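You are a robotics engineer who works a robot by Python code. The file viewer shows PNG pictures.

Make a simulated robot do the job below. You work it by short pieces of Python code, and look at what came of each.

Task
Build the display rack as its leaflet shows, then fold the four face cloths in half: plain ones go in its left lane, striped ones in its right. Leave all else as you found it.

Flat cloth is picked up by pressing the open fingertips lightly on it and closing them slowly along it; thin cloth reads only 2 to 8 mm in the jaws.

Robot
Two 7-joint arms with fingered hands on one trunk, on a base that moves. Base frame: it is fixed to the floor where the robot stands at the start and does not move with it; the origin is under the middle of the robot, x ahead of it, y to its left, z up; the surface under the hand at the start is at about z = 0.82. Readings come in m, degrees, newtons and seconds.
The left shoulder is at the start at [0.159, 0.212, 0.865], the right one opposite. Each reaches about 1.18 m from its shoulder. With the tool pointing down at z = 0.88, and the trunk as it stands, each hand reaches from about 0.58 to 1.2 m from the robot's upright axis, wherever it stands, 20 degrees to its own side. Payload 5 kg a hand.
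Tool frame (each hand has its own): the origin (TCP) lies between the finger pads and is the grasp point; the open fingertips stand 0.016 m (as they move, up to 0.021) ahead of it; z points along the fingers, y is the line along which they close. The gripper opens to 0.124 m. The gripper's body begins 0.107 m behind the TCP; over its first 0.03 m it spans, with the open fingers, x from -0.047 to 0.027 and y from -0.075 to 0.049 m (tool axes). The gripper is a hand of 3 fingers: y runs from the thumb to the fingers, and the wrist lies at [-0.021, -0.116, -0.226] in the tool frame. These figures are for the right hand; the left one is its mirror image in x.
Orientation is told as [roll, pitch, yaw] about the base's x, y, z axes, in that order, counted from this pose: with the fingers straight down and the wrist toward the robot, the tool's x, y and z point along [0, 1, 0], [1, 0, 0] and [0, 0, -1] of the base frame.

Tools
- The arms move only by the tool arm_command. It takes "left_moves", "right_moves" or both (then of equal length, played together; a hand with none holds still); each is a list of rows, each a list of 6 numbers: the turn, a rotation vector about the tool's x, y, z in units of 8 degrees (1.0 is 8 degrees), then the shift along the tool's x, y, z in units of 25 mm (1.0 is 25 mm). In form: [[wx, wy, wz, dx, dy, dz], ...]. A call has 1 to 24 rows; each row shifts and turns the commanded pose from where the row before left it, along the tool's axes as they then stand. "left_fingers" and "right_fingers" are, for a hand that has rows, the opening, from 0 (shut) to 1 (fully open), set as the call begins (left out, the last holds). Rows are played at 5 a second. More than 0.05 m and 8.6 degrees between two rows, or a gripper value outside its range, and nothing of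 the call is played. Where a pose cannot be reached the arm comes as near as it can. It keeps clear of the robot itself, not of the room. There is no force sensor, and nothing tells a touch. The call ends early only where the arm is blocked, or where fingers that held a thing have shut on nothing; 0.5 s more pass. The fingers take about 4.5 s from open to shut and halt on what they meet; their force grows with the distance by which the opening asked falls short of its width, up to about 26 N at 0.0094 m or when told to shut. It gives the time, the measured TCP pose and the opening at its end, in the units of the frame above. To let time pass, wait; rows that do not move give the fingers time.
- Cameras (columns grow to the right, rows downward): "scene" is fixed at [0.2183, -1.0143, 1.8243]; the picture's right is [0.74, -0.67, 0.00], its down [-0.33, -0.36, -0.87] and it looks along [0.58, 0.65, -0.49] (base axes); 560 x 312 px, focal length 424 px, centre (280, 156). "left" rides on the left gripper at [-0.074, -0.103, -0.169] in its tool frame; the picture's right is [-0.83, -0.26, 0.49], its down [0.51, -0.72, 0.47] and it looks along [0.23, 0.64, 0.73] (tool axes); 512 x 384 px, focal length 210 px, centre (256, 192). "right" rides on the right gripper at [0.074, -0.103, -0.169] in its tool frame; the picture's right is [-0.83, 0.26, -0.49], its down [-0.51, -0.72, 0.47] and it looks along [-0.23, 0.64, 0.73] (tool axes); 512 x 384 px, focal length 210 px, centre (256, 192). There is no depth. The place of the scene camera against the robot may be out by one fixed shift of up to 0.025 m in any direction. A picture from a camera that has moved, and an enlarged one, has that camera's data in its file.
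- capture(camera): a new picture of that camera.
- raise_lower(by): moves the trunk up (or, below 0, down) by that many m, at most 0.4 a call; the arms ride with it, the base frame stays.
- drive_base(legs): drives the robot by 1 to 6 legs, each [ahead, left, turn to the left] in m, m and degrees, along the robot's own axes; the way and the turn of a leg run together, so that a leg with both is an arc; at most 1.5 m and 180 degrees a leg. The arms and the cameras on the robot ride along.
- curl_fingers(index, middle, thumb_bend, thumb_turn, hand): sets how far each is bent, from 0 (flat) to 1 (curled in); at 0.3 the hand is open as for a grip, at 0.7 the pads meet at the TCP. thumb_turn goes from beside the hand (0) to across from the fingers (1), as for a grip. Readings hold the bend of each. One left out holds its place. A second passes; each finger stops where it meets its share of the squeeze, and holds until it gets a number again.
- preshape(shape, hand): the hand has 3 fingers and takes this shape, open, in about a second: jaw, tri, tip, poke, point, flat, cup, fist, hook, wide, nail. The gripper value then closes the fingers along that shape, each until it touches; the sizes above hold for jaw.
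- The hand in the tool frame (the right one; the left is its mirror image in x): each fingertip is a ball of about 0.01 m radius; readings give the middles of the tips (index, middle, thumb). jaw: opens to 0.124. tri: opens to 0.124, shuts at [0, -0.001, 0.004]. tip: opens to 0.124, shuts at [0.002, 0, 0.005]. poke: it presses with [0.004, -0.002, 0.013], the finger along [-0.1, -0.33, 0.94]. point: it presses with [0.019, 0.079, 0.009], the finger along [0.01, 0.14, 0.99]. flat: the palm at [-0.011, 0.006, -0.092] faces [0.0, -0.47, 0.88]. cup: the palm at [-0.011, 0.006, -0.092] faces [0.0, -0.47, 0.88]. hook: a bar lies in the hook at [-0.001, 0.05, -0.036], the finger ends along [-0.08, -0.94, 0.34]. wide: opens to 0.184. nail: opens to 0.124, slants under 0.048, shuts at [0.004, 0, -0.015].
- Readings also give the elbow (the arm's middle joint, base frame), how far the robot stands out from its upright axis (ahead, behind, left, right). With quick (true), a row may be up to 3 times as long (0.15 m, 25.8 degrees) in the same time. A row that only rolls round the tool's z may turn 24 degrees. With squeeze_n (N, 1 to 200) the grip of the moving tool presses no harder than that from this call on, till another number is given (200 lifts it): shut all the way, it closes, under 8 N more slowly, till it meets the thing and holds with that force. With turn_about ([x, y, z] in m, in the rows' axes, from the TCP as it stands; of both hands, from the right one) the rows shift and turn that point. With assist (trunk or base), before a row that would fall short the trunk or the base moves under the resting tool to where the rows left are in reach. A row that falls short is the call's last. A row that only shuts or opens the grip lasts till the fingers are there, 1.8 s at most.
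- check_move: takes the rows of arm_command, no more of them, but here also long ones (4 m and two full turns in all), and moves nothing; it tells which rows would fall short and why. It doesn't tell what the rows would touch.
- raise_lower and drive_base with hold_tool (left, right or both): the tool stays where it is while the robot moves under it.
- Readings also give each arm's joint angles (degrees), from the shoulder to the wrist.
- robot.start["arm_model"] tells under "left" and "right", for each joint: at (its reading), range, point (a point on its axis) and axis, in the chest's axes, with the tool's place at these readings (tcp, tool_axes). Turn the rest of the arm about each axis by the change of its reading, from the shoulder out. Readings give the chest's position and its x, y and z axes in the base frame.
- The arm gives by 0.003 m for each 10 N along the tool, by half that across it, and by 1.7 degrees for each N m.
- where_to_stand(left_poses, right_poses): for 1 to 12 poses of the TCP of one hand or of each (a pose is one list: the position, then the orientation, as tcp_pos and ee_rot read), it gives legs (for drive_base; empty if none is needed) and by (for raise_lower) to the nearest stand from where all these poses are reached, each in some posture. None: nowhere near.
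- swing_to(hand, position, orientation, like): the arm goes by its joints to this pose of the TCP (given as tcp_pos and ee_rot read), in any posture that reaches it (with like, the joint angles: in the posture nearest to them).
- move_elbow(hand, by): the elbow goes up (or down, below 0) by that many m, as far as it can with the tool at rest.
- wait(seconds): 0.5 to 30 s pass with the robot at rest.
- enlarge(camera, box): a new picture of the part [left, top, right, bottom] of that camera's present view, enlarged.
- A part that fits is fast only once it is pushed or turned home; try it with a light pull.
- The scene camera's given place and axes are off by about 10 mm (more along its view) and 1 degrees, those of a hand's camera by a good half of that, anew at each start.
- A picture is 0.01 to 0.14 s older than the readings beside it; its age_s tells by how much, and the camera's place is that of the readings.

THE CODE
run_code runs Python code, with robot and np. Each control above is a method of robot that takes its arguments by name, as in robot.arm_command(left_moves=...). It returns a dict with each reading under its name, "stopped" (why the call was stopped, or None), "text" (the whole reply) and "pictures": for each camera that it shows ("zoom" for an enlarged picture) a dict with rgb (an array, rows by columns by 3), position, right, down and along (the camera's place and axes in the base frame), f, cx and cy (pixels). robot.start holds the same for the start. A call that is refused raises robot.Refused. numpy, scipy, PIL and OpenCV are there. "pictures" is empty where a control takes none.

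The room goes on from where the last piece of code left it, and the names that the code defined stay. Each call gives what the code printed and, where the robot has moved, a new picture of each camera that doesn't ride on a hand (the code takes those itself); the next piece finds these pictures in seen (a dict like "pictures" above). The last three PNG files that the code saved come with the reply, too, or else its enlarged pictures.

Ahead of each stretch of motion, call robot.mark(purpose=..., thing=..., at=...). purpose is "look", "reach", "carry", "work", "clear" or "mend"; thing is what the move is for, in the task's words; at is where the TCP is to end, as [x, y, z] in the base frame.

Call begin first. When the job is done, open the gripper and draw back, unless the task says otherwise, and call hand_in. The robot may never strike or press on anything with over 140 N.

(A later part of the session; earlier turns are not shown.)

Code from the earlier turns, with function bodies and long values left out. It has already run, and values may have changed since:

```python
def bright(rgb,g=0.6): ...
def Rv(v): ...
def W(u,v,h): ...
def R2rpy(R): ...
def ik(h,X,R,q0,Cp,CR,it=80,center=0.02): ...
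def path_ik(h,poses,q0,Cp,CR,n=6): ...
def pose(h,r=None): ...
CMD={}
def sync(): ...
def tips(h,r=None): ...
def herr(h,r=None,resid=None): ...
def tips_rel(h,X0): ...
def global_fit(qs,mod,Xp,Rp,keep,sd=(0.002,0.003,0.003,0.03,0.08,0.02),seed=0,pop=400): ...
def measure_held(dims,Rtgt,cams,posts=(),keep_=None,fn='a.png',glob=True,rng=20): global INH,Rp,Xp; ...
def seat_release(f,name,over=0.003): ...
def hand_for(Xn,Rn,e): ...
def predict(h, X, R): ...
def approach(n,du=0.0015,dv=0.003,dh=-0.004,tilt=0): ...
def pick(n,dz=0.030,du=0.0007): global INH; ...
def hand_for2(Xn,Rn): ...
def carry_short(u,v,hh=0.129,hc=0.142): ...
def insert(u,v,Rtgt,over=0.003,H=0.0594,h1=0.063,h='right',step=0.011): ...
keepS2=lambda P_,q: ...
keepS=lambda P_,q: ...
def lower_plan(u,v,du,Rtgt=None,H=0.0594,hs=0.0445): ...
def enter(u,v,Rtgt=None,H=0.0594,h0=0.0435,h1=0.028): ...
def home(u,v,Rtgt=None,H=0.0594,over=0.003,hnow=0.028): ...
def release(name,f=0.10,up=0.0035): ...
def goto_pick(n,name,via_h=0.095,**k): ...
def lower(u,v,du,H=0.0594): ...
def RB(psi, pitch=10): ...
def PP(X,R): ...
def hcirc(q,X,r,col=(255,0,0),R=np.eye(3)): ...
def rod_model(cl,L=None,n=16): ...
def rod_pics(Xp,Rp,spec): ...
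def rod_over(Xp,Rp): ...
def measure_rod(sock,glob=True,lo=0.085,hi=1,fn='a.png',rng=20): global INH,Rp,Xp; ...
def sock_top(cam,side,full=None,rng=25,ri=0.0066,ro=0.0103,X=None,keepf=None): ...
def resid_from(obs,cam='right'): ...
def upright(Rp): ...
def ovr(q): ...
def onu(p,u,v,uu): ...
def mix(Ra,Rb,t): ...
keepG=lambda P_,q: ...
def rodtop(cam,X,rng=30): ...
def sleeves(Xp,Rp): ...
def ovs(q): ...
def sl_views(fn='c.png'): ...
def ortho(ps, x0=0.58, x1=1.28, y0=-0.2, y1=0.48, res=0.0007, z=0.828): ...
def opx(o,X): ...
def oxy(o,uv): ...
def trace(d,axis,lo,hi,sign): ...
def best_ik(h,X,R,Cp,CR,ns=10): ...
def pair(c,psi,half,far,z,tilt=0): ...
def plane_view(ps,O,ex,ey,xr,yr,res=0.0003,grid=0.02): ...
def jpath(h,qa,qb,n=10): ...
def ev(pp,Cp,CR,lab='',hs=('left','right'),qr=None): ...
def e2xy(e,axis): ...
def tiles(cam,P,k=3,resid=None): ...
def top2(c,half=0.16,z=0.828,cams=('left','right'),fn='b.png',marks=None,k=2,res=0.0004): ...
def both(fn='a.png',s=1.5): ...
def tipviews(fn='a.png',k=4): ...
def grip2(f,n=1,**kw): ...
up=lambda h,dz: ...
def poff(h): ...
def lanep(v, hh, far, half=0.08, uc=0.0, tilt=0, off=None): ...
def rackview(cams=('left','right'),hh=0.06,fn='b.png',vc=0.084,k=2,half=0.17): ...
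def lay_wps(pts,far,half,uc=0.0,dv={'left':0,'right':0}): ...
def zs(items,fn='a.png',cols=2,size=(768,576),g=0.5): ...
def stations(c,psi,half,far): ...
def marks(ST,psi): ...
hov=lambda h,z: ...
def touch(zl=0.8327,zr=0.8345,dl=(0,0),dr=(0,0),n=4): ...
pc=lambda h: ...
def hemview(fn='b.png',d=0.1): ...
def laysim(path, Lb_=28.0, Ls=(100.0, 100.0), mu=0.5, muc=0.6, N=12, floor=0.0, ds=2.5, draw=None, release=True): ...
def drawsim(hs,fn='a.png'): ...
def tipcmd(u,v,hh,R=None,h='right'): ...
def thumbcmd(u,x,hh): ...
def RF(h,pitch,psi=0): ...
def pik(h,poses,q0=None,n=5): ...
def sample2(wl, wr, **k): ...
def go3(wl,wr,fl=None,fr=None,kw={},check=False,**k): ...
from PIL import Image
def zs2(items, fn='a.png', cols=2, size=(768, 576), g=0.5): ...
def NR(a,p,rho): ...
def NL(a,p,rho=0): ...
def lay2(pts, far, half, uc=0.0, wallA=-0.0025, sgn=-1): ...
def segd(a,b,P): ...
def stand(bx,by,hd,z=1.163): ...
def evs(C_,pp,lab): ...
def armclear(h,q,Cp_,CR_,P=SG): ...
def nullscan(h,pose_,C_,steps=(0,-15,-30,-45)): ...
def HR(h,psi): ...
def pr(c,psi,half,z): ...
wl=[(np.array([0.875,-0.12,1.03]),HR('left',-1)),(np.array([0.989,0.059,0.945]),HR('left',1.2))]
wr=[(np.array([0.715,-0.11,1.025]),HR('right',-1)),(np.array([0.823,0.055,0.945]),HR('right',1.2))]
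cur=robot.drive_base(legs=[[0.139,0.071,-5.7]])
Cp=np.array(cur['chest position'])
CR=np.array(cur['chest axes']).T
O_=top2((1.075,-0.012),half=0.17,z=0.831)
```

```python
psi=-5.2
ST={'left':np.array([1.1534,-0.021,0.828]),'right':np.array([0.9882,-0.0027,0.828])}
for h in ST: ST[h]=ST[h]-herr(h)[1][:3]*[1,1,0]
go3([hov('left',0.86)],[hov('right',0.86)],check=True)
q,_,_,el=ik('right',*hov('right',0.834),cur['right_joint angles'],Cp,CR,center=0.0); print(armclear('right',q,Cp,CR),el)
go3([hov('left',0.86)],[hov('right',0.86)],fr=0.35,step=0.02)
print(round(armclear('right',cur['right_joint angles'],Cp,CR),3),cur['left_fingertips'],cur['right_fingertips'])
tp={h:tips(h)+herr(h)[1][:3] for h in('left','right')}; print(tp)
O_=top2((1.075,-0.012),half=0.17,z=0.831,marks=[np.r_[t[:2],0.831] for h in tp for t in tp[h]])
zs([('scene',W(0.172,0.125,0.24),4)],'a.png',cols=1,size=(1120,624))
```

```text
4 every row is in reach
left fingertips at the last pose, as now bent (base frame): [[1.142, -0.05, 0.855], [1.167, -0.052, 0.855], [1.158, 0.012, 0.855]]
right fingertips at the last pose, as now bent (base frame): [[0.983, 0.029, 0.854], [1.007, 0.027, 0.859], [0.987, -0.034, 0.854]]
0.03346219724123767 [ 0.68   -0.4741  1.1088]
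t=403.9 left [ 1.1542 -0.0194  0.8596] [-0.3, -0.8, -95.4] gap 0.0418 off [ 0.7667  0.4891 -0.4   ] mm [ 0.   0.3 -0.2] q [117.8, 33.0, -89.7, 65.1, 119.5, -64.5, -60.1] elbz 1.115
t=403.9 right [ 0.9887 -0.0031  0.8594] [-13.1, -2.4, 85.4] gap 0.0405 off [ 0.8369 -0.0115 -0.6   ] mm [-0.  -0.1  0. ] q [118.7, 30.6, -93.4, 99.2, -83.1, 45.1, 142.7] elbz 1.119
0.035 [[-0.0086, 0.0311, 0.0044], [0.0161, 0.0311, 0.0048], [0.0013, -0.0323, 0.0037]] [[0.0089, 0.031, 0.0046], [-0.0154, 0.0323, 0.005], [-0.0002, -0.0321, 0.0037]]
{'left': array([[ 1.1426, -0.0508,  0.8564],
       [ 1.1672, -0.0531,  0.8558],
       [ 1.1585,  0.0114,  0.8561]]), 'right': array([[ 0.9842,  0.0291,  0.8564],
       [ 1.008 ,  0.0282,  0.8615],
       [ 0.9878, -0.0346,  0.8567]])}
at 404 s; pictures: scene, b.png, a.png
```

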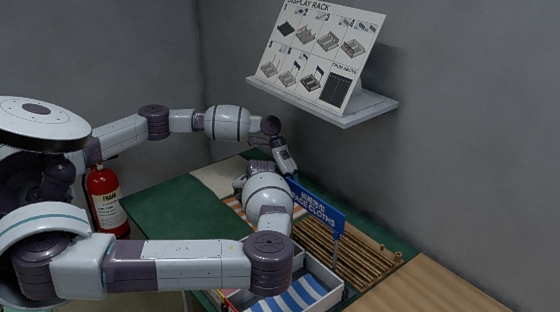

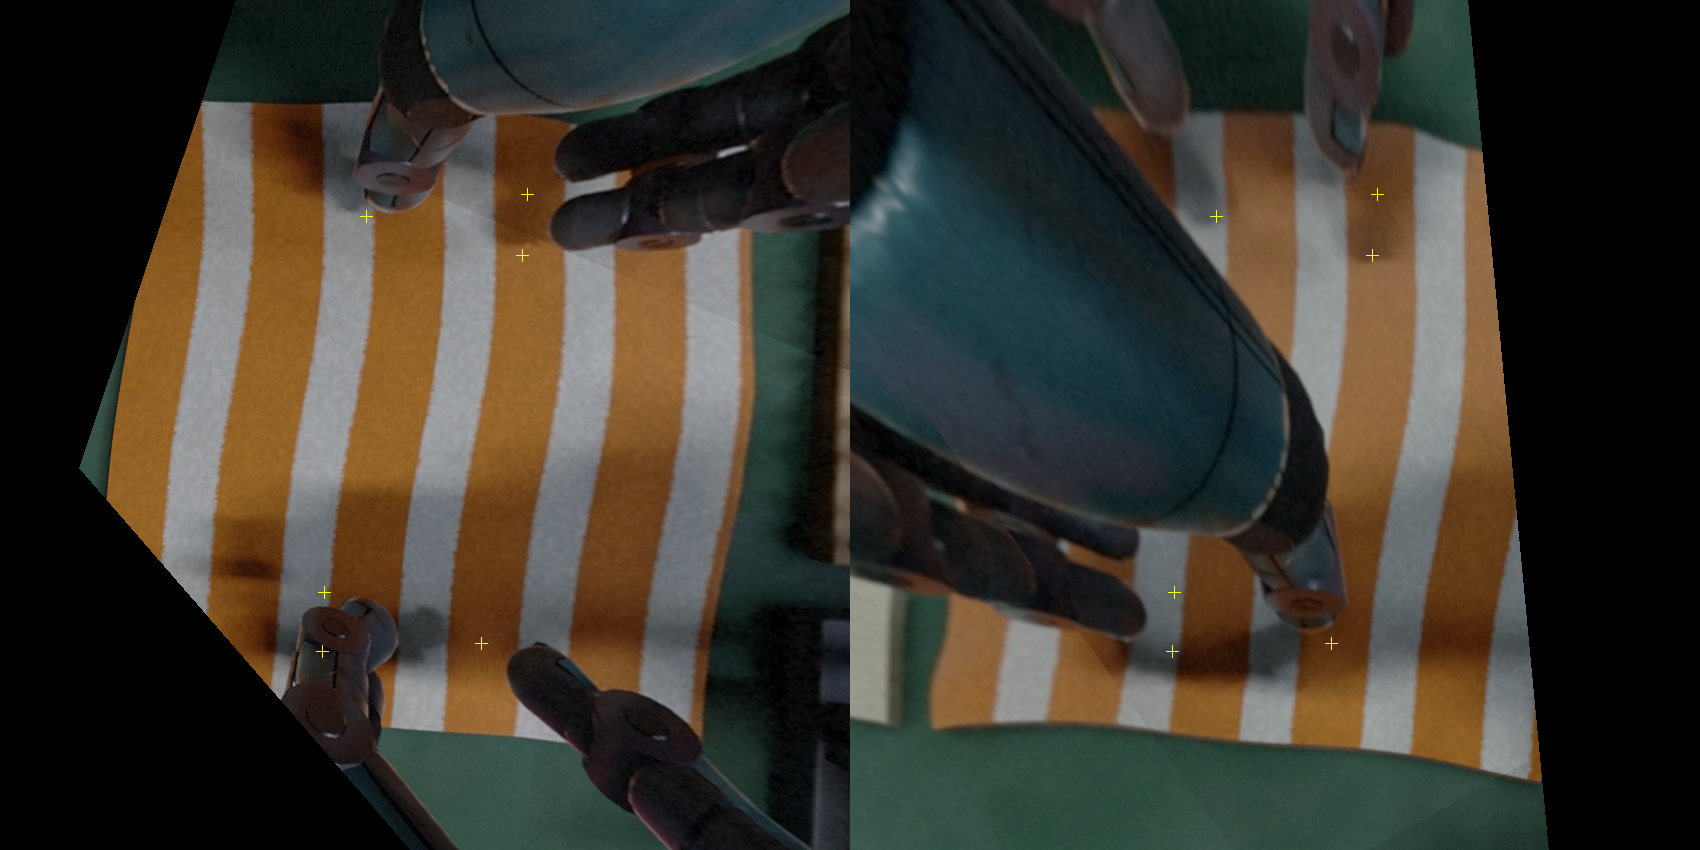

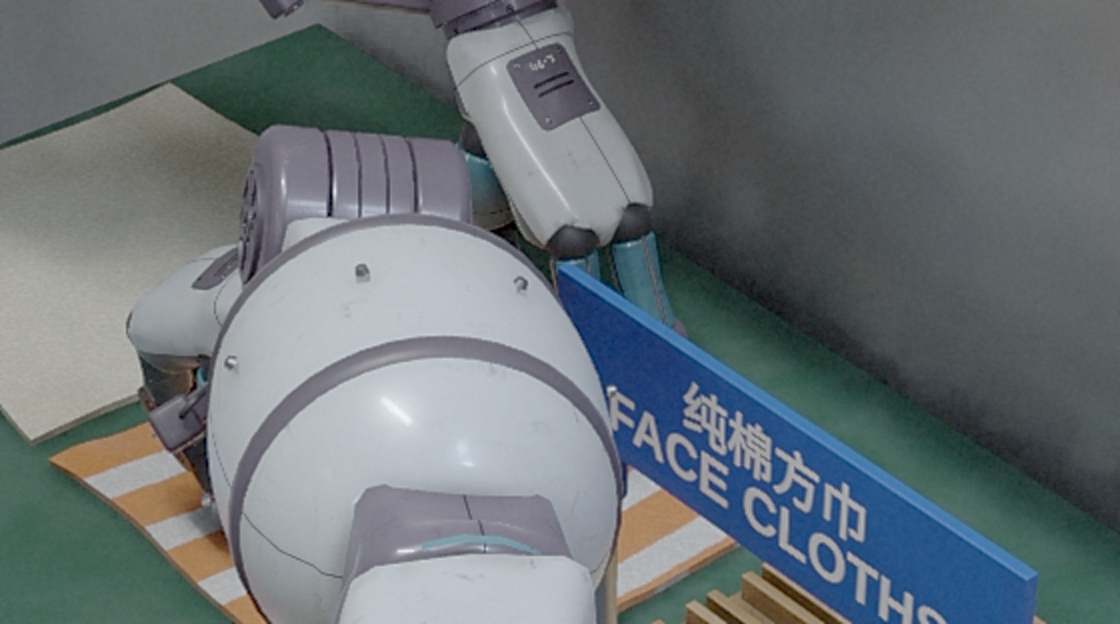

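```python
touch(0.8342,0.8352,dl=(0,0.001),dr=(0,-0.0018))
print({h:(tips(h)+herr(h)[1][:3])[:,2].round(4) for h in('left','right')})
```

```text
t=405.1 left [ 1.1544 -0.0188  0.8348] [-0.2, -0.8, -95.4] gap 0.042 off [0.9667 0.0891 0.6   ] mm [ 0.   0.2 -0.2] q [115.8, 32.7, -89.2, 64.4, 118.7, -63.6, -61.3] elbz 1.101
t=405.1 right [ 0.9887 -0.0042  0.8375] [-13.3, -2.3, 85.4] gap 0.0408 off [0.8369 0.6885 2.3   ] mm [-0.2 -0.3  0. ] q [117.1, 30.5, -94.0, 98.7, -84.3, 44.0, 142.0] elbz 1.1069
press mm {'left': np.float64(1.0), 'right': np.float64(2.9)}
{'left': array([0.8316, 0.8311, 0.8319]), 'right': array([0.8348, 0.8397, 0.8353])}
at 405 s; pictures: scene
```

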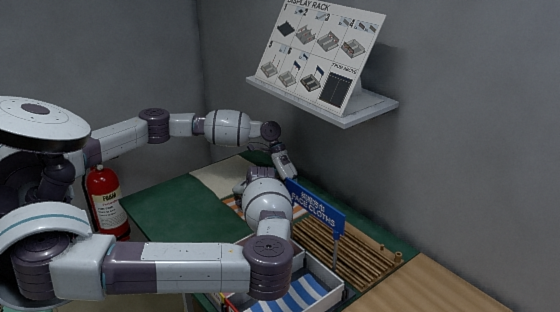

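```python
robot.mark(purpose='work',thing='orange striped face cloth',at=[1.154,-0.019,0.834])
touch(0.8328,0.8355,n=1)
assert 1.4<(pose('left')[0]-CMD['left'][0])[2]*1000<4
grip2(0.0,n=2)
O_=top2((1.075,-0.012),half=0.17,z=0.831)
zs([('left',pc('left'),3),('right',pc('right'),3),('left',pc('right'),4),('right',pc('left'),4)],'a.png',g=0.45)
```

```text
t=405.8 left [ 1.1544 -0.0188  0.8343] [-0.2, -0.7, -95.4] gap 0.043 off [0.9667 0.0891 1.5   ] mm [ 0.1  0.2 -0.2] q [115.8, 32.7, -89.2, 64.4, 118.6, -63.6, -61.3] elbz 1.101
t=405.8 right [ 0.9888 -0.004   0.8372] [-13.3, -2.4, 85.5] gap 0.045 off [0.9369 0.8885 1.7   ] mm [-0.1 -0.3  0.1] q [117.1, 30.5, -94.0, 98.7, -84.3, 44.0, 141.9] elbz 1.1062
press mm {'left': np.float64(0.9), 'right': np.float64(-0.6)}
t=408.7 left [ 1.154  -0.0181  0.834 ] [-0.2, -0.6, -95.4] gap 0.0 off [0.5667 0.7891 1.2   ] mm [ 0.2  0.2 -0.2] q [115.8, 32.8, -89.2, 64.5, 118.6, -63.6, -61.1] elbz 1.101
t=408.7 right [ 0.9894 -0.0048  0.8373] [-13.4, -2.3, 85.4] gap 0.0015 off [1.5369 0.0885 1.8   ] mm [-0.2 -0.4  0. ] q [117.1, 30.6, -94.0, 98.6, -84.4, 44.0, 141.9] elbz 1.1062
[[-0.0095, -0.0008, 0.0039], [0.0163, -0.0018, 0.0031], [-0.0003, -0.0193, 0.0027]] [[0.009, 0.0154, 0.003], [-0.0174, 0.0016, 0.0054], [0.0013, -0.0042, 0.0015]]
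at 409 s; pictures: scene, b.png, a.png
```

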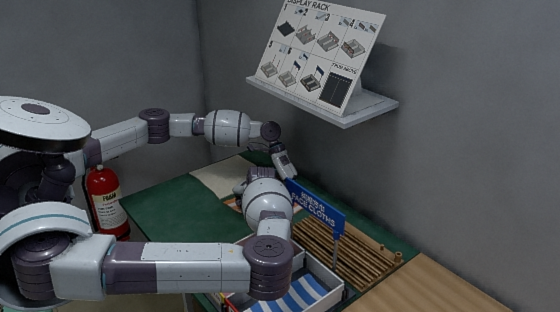

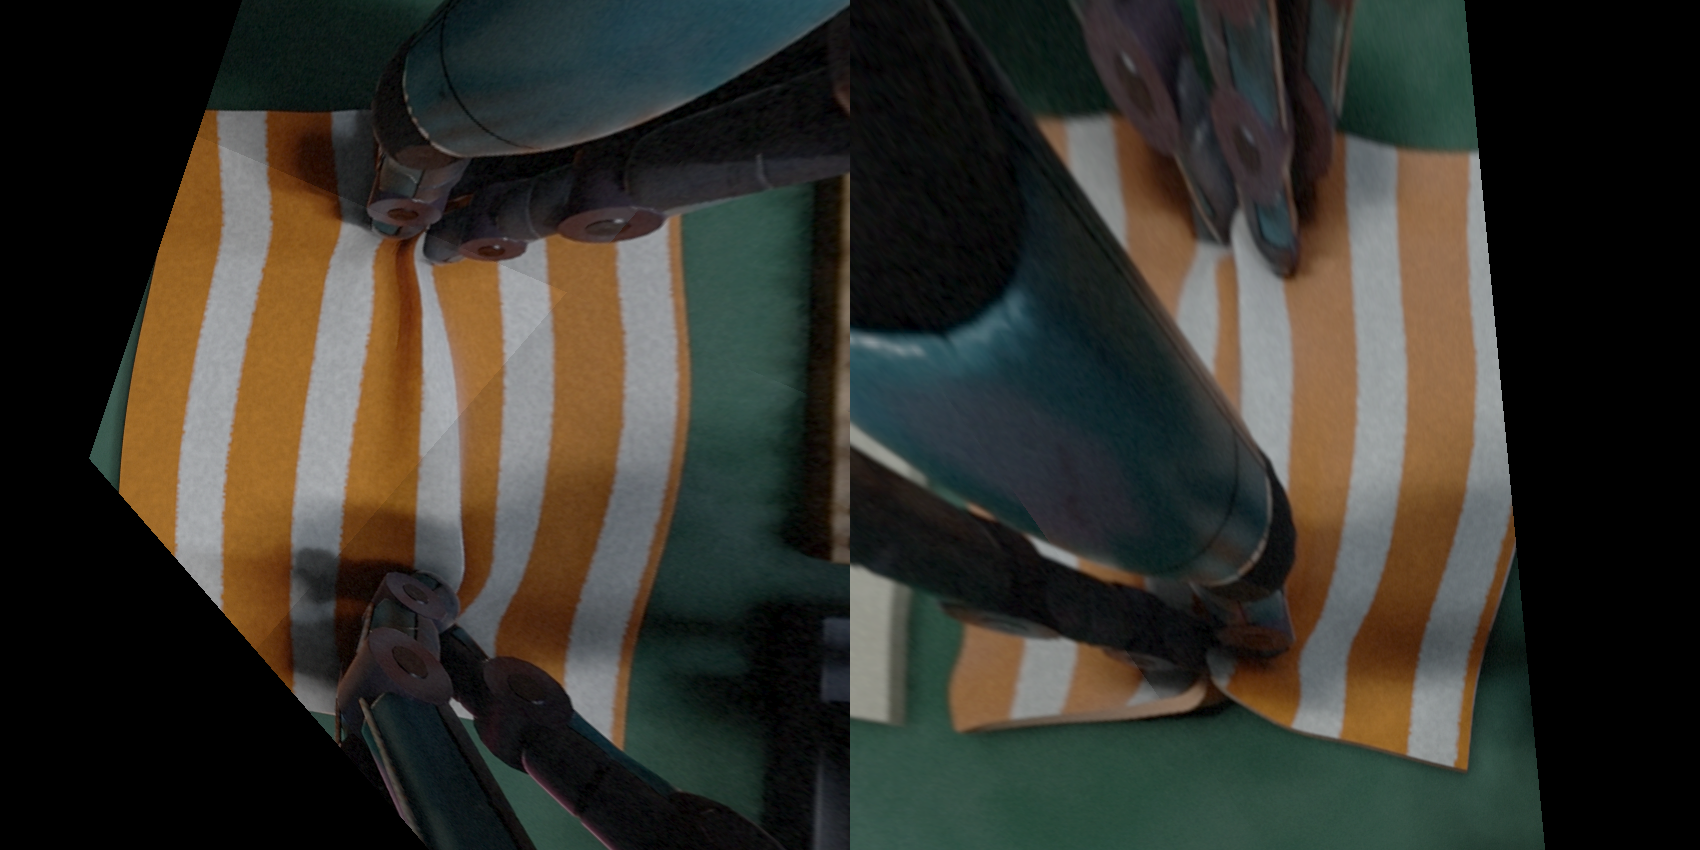

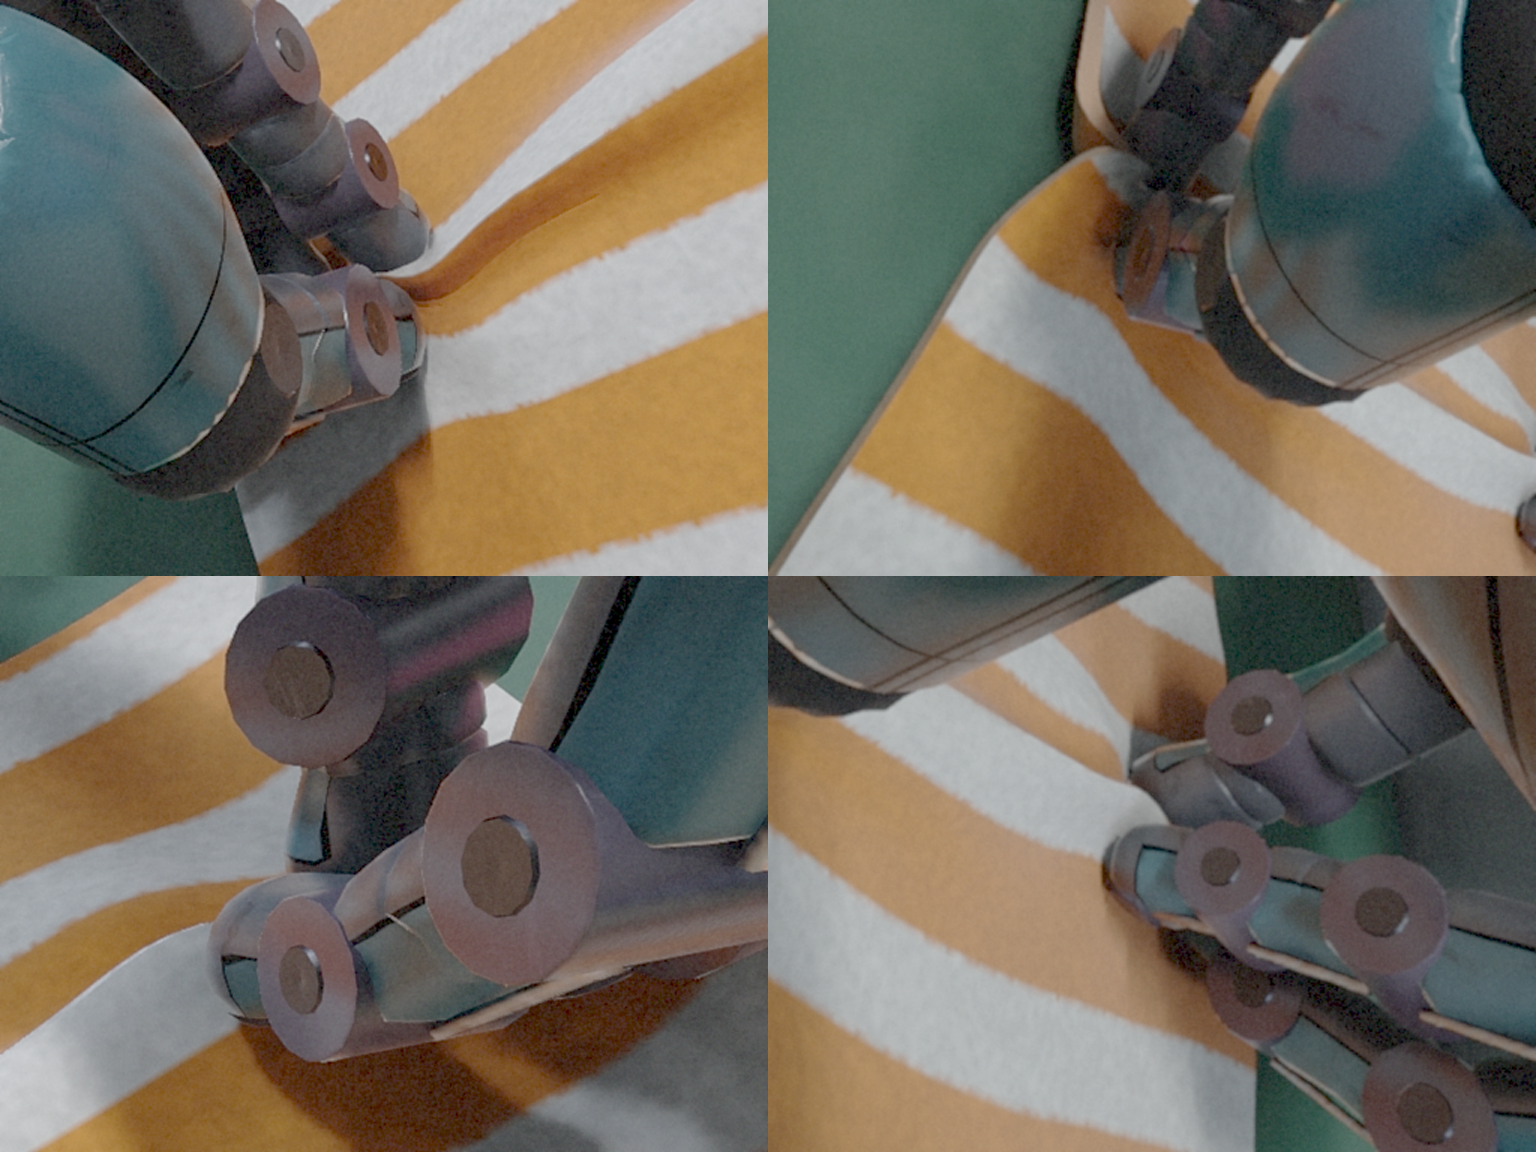

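```python
t=np.array(cur['right_fingertips']); OFF={'left':poff('left'),'right':np.r_[((t[0]+t[2])/2)[:2],0.003]}; print(OFF)
half=np.linalg.norm(pc('left')-pc('right'))/2; print(half,pc('left'),pc('right'))
def at(c,psi_,tl=0,tr=0):
    d=np.array([np.cos(np.radians(psi_)),np.sin(np.radians(psi_)),0]); o={}
    for h,s,t in(('left',1,tl),('right',-1,tr)):
        R=Rv(d*np.radians(t))@HR(h,psi_); o[h]=(np.array(c)+s*half*d-R@OFF[h]-herr(h)[1][:3],R)
    return o
c0=(pc('left')+pc('right'))/2
A=[at(c0+[-0.012,0.003,0.05],-5.2),at(c0+[-0.07,0.012,0.115],-5),at(c0+[-0.22,0.0,0.185],-4)]
WA=dict(wallA=-0.1657,sgn=1)
l_,r_=lay2([(330,195,0,0),(100,192,-5,0),(-60,184,-10,0)],'left',half,**WA)
wl=[a['left'] for a in A]+l_; wr=[a['right'] for a in A]+r_
go3(wl,wr,check=True,step=0.035,blend=0.03)
Cp=np.array(cur['chest position']); CR=np.array(cur['chest axes']).T
for h,w_ in(('left',wl),('right',wr)):
    out=path_ik(h,[list(X)+list(R2rpy(R)) for X,R in w_],cur[h+'_joint angles'],Cp,CR,n=4)
    print(h,[(round(armclear(h,q,Cp,CR)*1000),round(mg.min()),round(err*1000)) for q,err,mg,el in out])
```

```text
{'left': array([ 0.    , -0.0103,  0.004 ]), 'right': array([0.0052, 0.0056, 0.003 ])}
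0.0845524563091622 [ 1.1549 -0.0091  0.8306] [0.9863 0.0017 0.8356]
27 every row is in reach
left fingertips at the last pose, as now bent (base frame): [[0.864, -0.565, 1.022], [0.89, -0.566, 1.023], [0.875, -0.548, 1.019]]
right fingertips at the last pose, as now bent (base frame): [[0.701, -0.539, 1.018], [0.727, -0.554, 1.022], [0.708, -0.56, 1.02]]
left [(214, 43, 0), (187, 40, 0), (158, 36, 0), (56, 39, 0), (50, 29, 0), (65, 12, 0)]
right [(43, 27, 0), (106, 18, 0), (245, 3, 0), (234, 9, 0), (232, 23, 0), (253, 30, 0)]
at 409 s; pictures: scene
```

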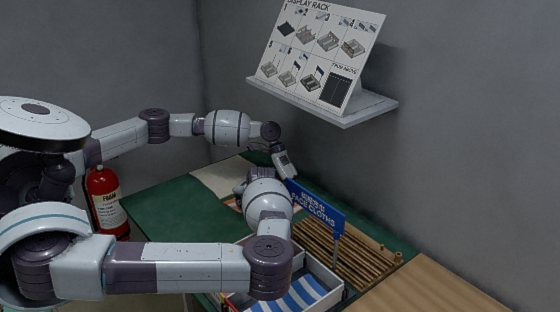

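```python
A=[at(c0+[-0.012,0.003,0.05],-5.2),at(c0+[-0.075,0.01,0.108],-5),at(c0+[-0.165,0.0,0.132],-4),at(c0+[-0.225,-0.06,0.19],-3)]
wl=[a['left'] for a in A]+l_; wr=[a['right'] for a in A]+r_
go3(wl,wr,check=True,step=0.035,blend=0.03)
robot.mark(purpose='carry',thing='orange striped face cloth',at=lay2([(115,48,0,0)],'left',half,**WA)[0][0][0].round(3).tolist())
go3(wl,wr,step=0.035,blend=0.03)
print(cur['left_fingertips'],cur['right_fingertips'])
c_=(pc('left')+pc('right'))/2-np.array([0,0,0.06])
Q=zs2([('left',c_,1.6),('right',c_,1.6),('scene',c_,3),('left',c_+np.array([0.1,0,-0.04]),2.5)],'a.png',g=0.45)
hemview()
```

```text
26 every row is in reach
left fingertips at the last pose, as now bent (base frame): [[0.864, -0.565, 1.022], [0.89, -0.566, 1.022], [0.875, -0.548, 1.019]]
right fingertips at the last pose, as now bent (base frame): [[0.701, -0.539, 1.019], [0.728, -0.554, 1.022], [0.708, -0.56, 1.02]]
t=414.9 left [ 0.8731 -0.5658  1.0259] [-0.2, -10.7, -93.3] gap 0.0 off [0.0894 0.9214 0.0991] mm [ 0.1  0.2 -0.3] q [128.8, -10.4, -89.1, 60.9, 105.9, -46.0, -14.2] elbz 1.2011
t=414.9 right [ 0.7091 -0.5548  1.0227] [-13.1, -2.4, 87.7] gap 0.0018 off [1.0678 1.0768 0.4086] mm [-0.  -0.1  0.2] q [125.9, 90.3, -82.2, 103.5, -49.0, 85.1, 92.0] elbz 1.1591
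[[-0.0095, 0.0003, 0.0037], [0.0163, -0.0018, 0.0031], [0.0003, -0.018, 0.0036]] [[0.009, 0.0154, 0.003], [-0.0151, -0.003, 0.0032], [0.0019, -0.0049, 0.0014]]
at 418 s; pictures: scene, a.png, b.png
```

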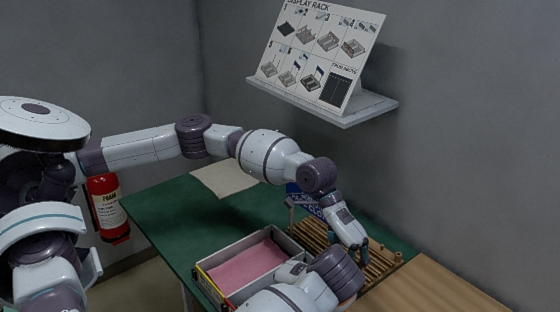

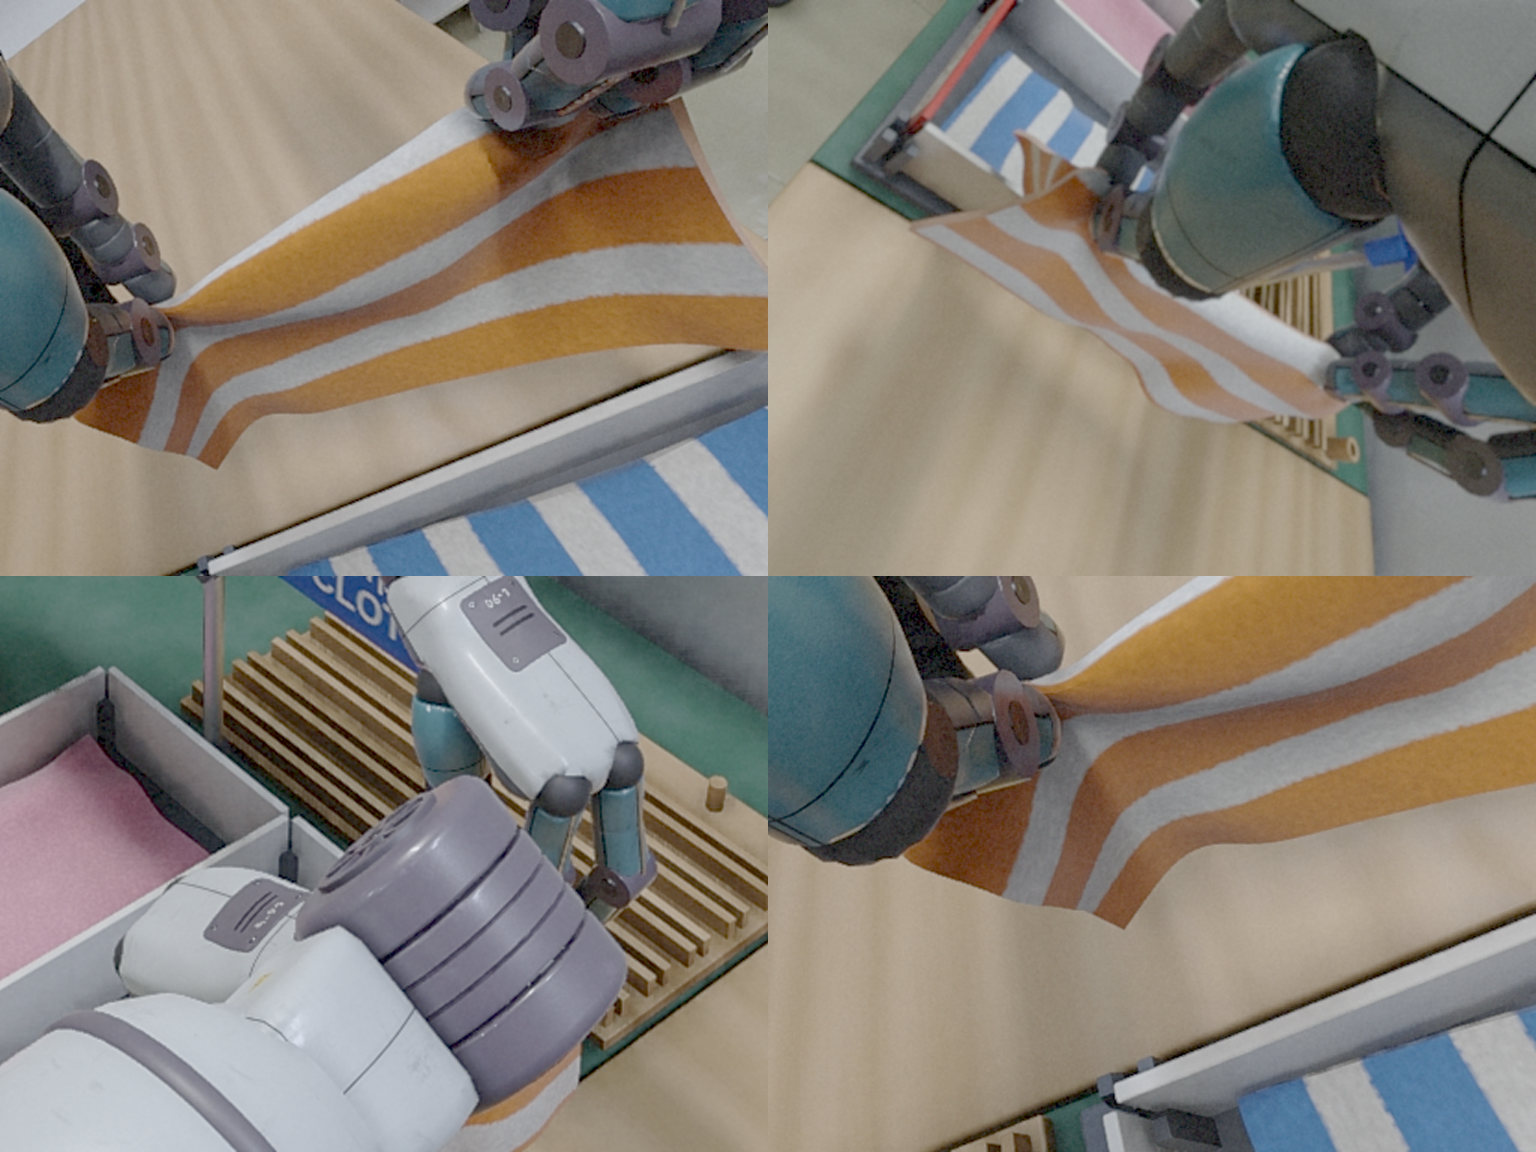

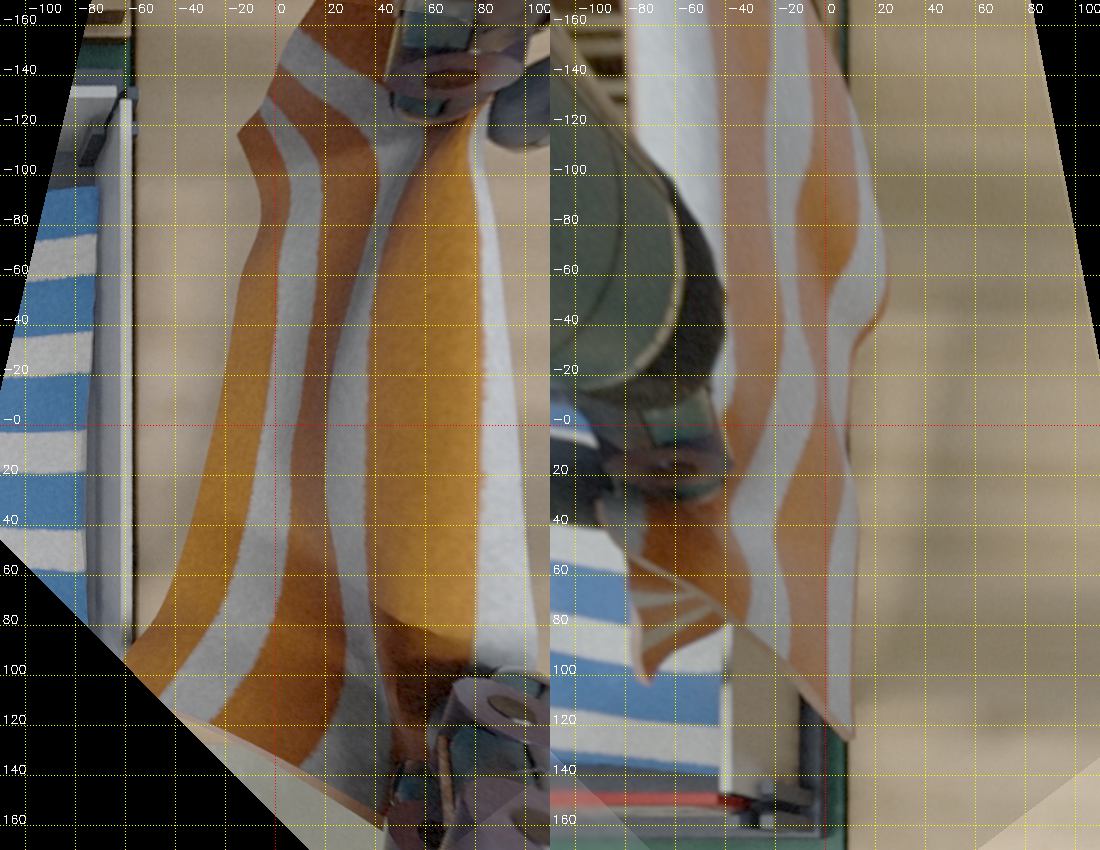

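```python
pts=[(-82,178,-10,-20),(-82,130,-10,-20)]
wl,wr=lay2(pts,'left',half,**WA)
pts2=[(-32,119,-10,-20),(15,107,-10,-20),(58,93,-10,-17),(96,80,-8,-12),(120,67,-6,-8)]
wl2,wr2=lay2(pts2,'left',half,**WA)
go3(wl+wl2,wr+wr2,check=True,step=0.022,blend=0.012)
go3(wl,wr,step=0.02,blend=0.012)
c_=(pc('left')+pc('right'))/2-np.array([0,0,0.06])
Q=zs2([('left',c_,1.3),('right',c_,1.3),('right',c_+np.array([-0.1,0.03,-0.03]),3),('left',c_+np.array([-0.1,0.03,-0.03]),2.5)],'a.png',g=0.45)
```

```text
17 every row is in reach
left fingertips at the last pose, as now bent (base frame): [[0.874, -0.387, 0.904], [0.9, -0.387, 0.905], [0.885, -0.37, 0.903]]
right fingertips at the last pose, as now bent (base frame): [[0.712, -0.359, 0.901], [0.734, -0.377, 0.908], [0.717, -0.379, 0.905]]
t=419.6 left [ 0.8728 -0.5881  0.972 ] [-0.1, -10.8, -93.3] gap 0.0 off [ 0.047   1.1216 -0.0454] mm [ 0.   0.1 -0.2] q [124.8, -13.5, -90.5, 56.8, 104.5, -43.7, -16.6] elbz 1.1691
t=419.6 right [ 0.7086 -0.5752  0.9713] [-12.6, 17.6, 87.6] gap 0.0018 off [1.2921 0.6544 0.3465] mm [-0.   0.2  0. ] q [122.6, 90.0, -81.3, 111.4, -69.7, 83.5, 96.7] elbz 1.1579
at 420 s; pictures: scene, a.png
```

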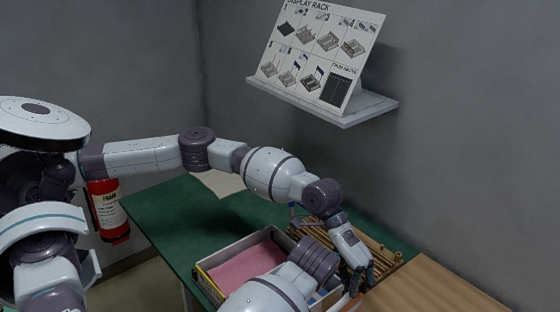

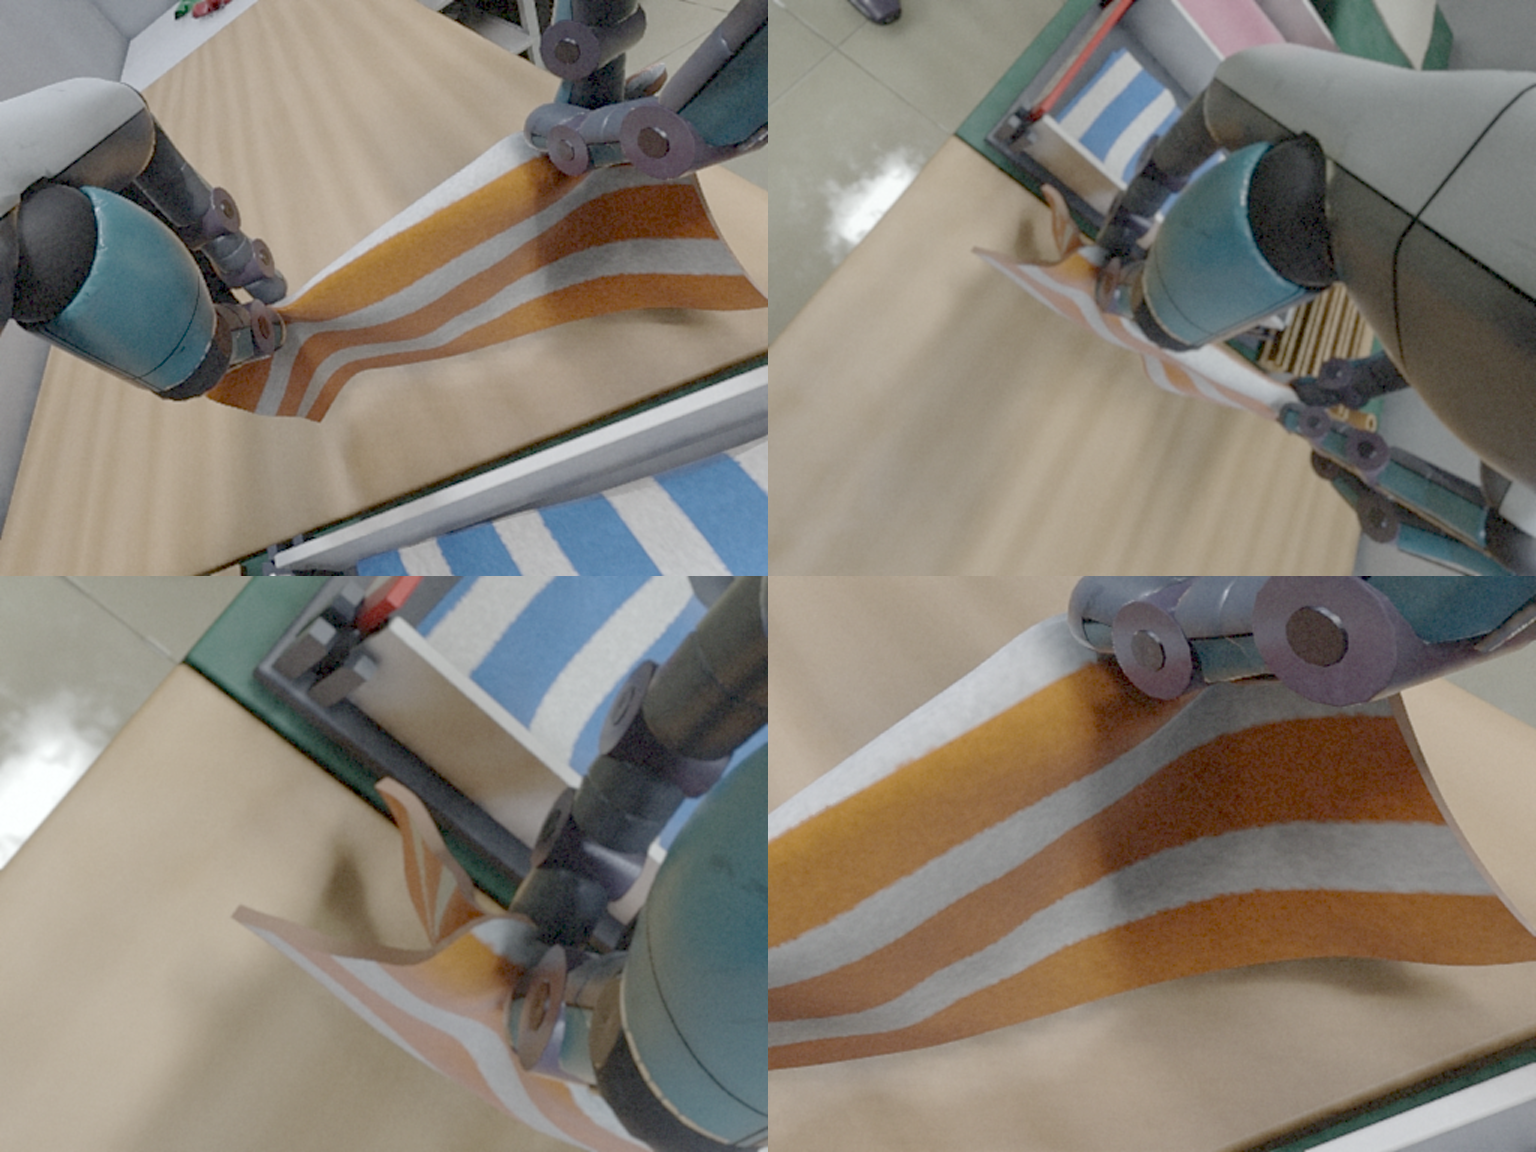

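```python
go3(wl2,wr2,step=0.022,blend=0.012)
c_=W(0,-0.09,0.03)
Q=zs2([('left',c_,1.3),('right',c_,1.3),('scene',c_,4),('right',c_+np.array([-0.11,-0.04,0]),2.5)],'a.png',g=0.45)
rackview(hh=0.025,vc=-0.084)
```

```text
t=424.2 left [ 0.8844 -0.3875  0.9084] [0.0, -7.0, -93.3] gap 0.0 off [0.8079 0.3991 0.0223] mm [-0.2  0.  -0.2] q [126.5, 10.6, -98.8, 87.9, 99.4, -38.2, -7.9] elbz 1.177
t=424.2 right [ 0.7196 -0.3747  0.9075] [-13.1, 5.8, 87.5] gap 0.0018 off [1.4898 0.5136 0.5138] mm [-0.2 -0.2  0. ] q [122.7, 84.6, -91.2, 126.9, -68.7, 63.1, 112.8] elbz 1.1509
at 424 s; pictures: scene, a.png, b.png
```

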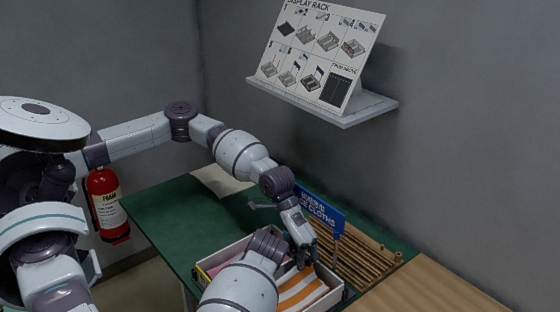

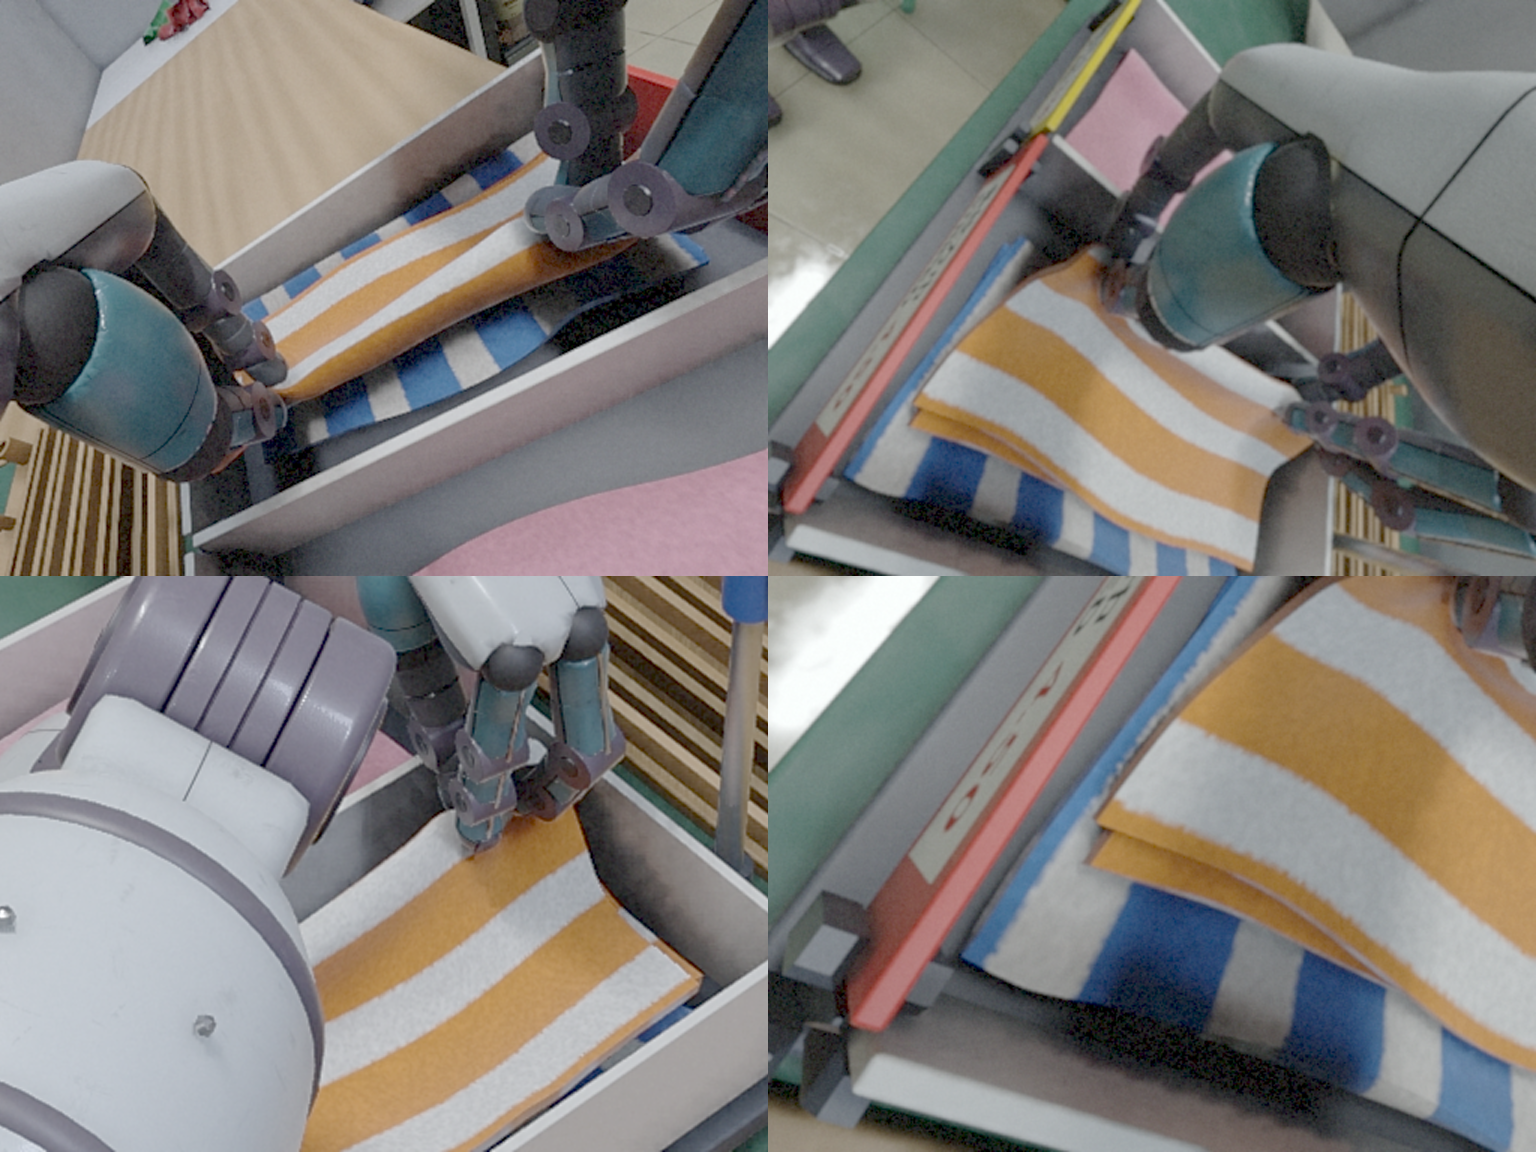

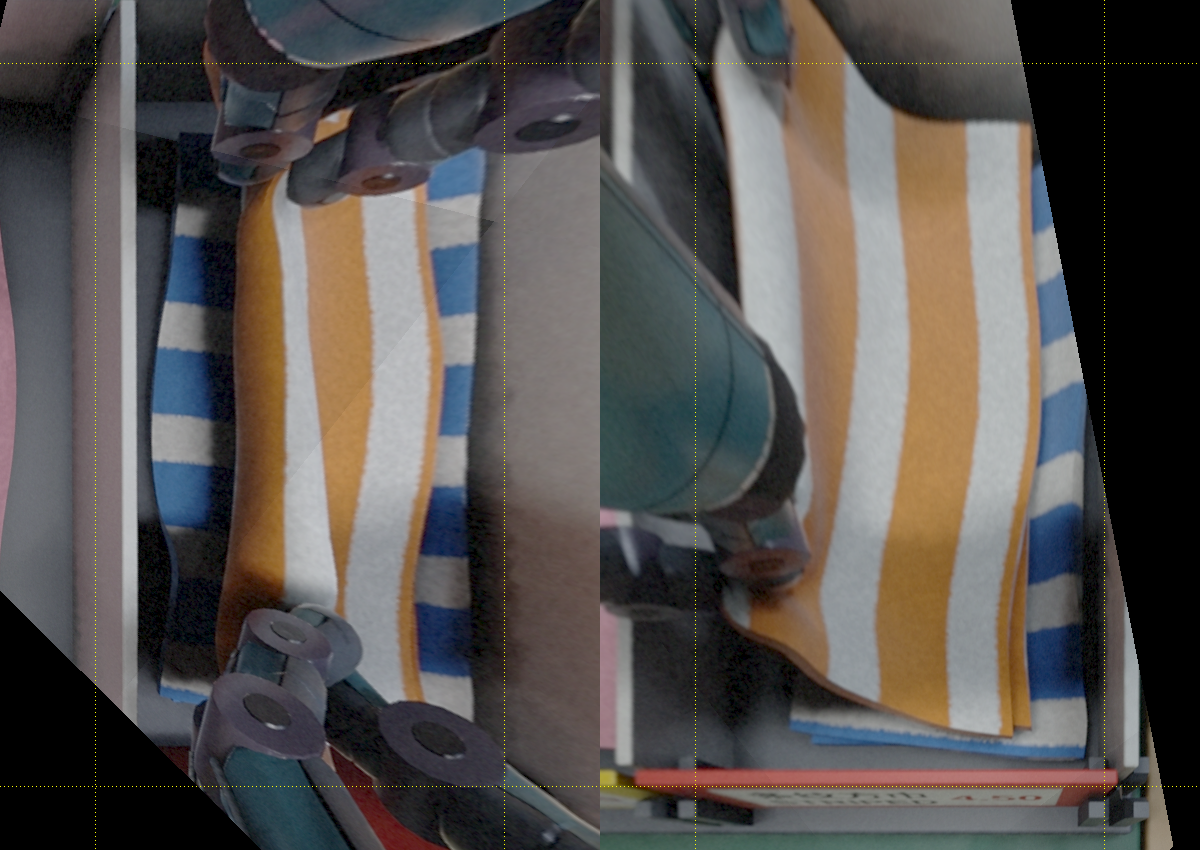

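```python
wl,wr=lay2([(116,49,-6,-4)],'left',half,**WA)
go3(wl,wr,step=0.008)
robot.mark(purpose='clear',thing='orange striped face cloth',at=(CMD['left'][0]+[0,0.0,0.15]).round(3).tolist())
grip2(0.16,n=1)
wl=[up('left',0.05),(CMD['left'][0]+np.array([-0.01,0.01,0.15]),HR('left',-3))]; wr=[up('right',0.05),(CMD['right'][0]+np.array([0,0.01,0.15]),HR('right',-3))]
go3(wl,wr,step=0.025)
c_=W(0,-0.08,0.02)
Q=zs2([('left',c_,1.8),('right',c_,1.8),('scene',c_,4),('left',c_+np.array([0.1,-0.03,0]),3.5)],'a.png',g=0.45)
rackview(hh=0.022,vc=-0.084)
```

```text
t=425.5 left [ 0.8836 -0.3916  0.8901] [0.0, -7.0, -93.3] gap 0.0 off [ 0.5273  0.2357 -0.1885] mm [-0.2  0.  -0.2] q [125.1, 10.0, -99.3, 87.3, 98.2, -37.5, -7.9] elbz 1.165
t=425.5 right [ 0.7187 -0.3793  0.8889] [-12.8, 1.8, 87.6] gap 0.0018 off [1.2339 0.1073 0.3869] mm [-0.2  0.2  0.1] q [120.2, 85.6, -92.0, 124.9, -64.8, 60.4, 107.3] elbz 1.1468
t=426.6 left [ 0.8839 -0.3914  0.8901] [0.0, -7.0, -93.3] gap 0.0185 off [ 0.8273  0.4357 -0.1885] mm [-0.2  0.  -0.2] q [125.1, 10.0, -99.2, 87.3, 98.2, -37.5, -7.9] elbz 1.165
t=426.6 right [ 0.7183 -0.3792  0.8891] [-12.8, 1.9, 87.6] gap 0.0213 off [0.8339 0.2073 0.5869] mm [-0.3  0.2  0.1] q [120.2, 85.7, -92.0, 125.0, -64.8, 60.4, 107.4] elbz 1.1468
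[[-0.0079, 0.0196, 0.0051], [0.0162, 0.0198, 0.0052], [0.0, -0.0207, 0.004]] [[0.0071, 0.0198, 0.0052], [-0.0155, 0.0202, 0.0057], [0.0004, -0.0206, 0.0029]]
t=428.9 left [ 0.8736 -0.3805  1.0399] [0.0, -0.9, -93.2] gap 0.019 off [ 0.5273  1.3357 -0.3885] mm [-0.1  0.  -0.2] q [136.2, 8.9, -93.8, 85.9, 107.3, -51.6, -6.6] elbz 1.2609
t=428.9 right [ 0.7186 -0.369   1.0389] [-12.9, -2.3, 87.6] gap 0.0208 off [1.1339 0.4073 0.3869] mm [-0.1  0.1  0. ] q [127.6, 84.8, -80.6, 123.0, -52.9, 72.0, 114.2] elbz 1.1648
at 429 s; pictures: scene, a.png, b.png
```

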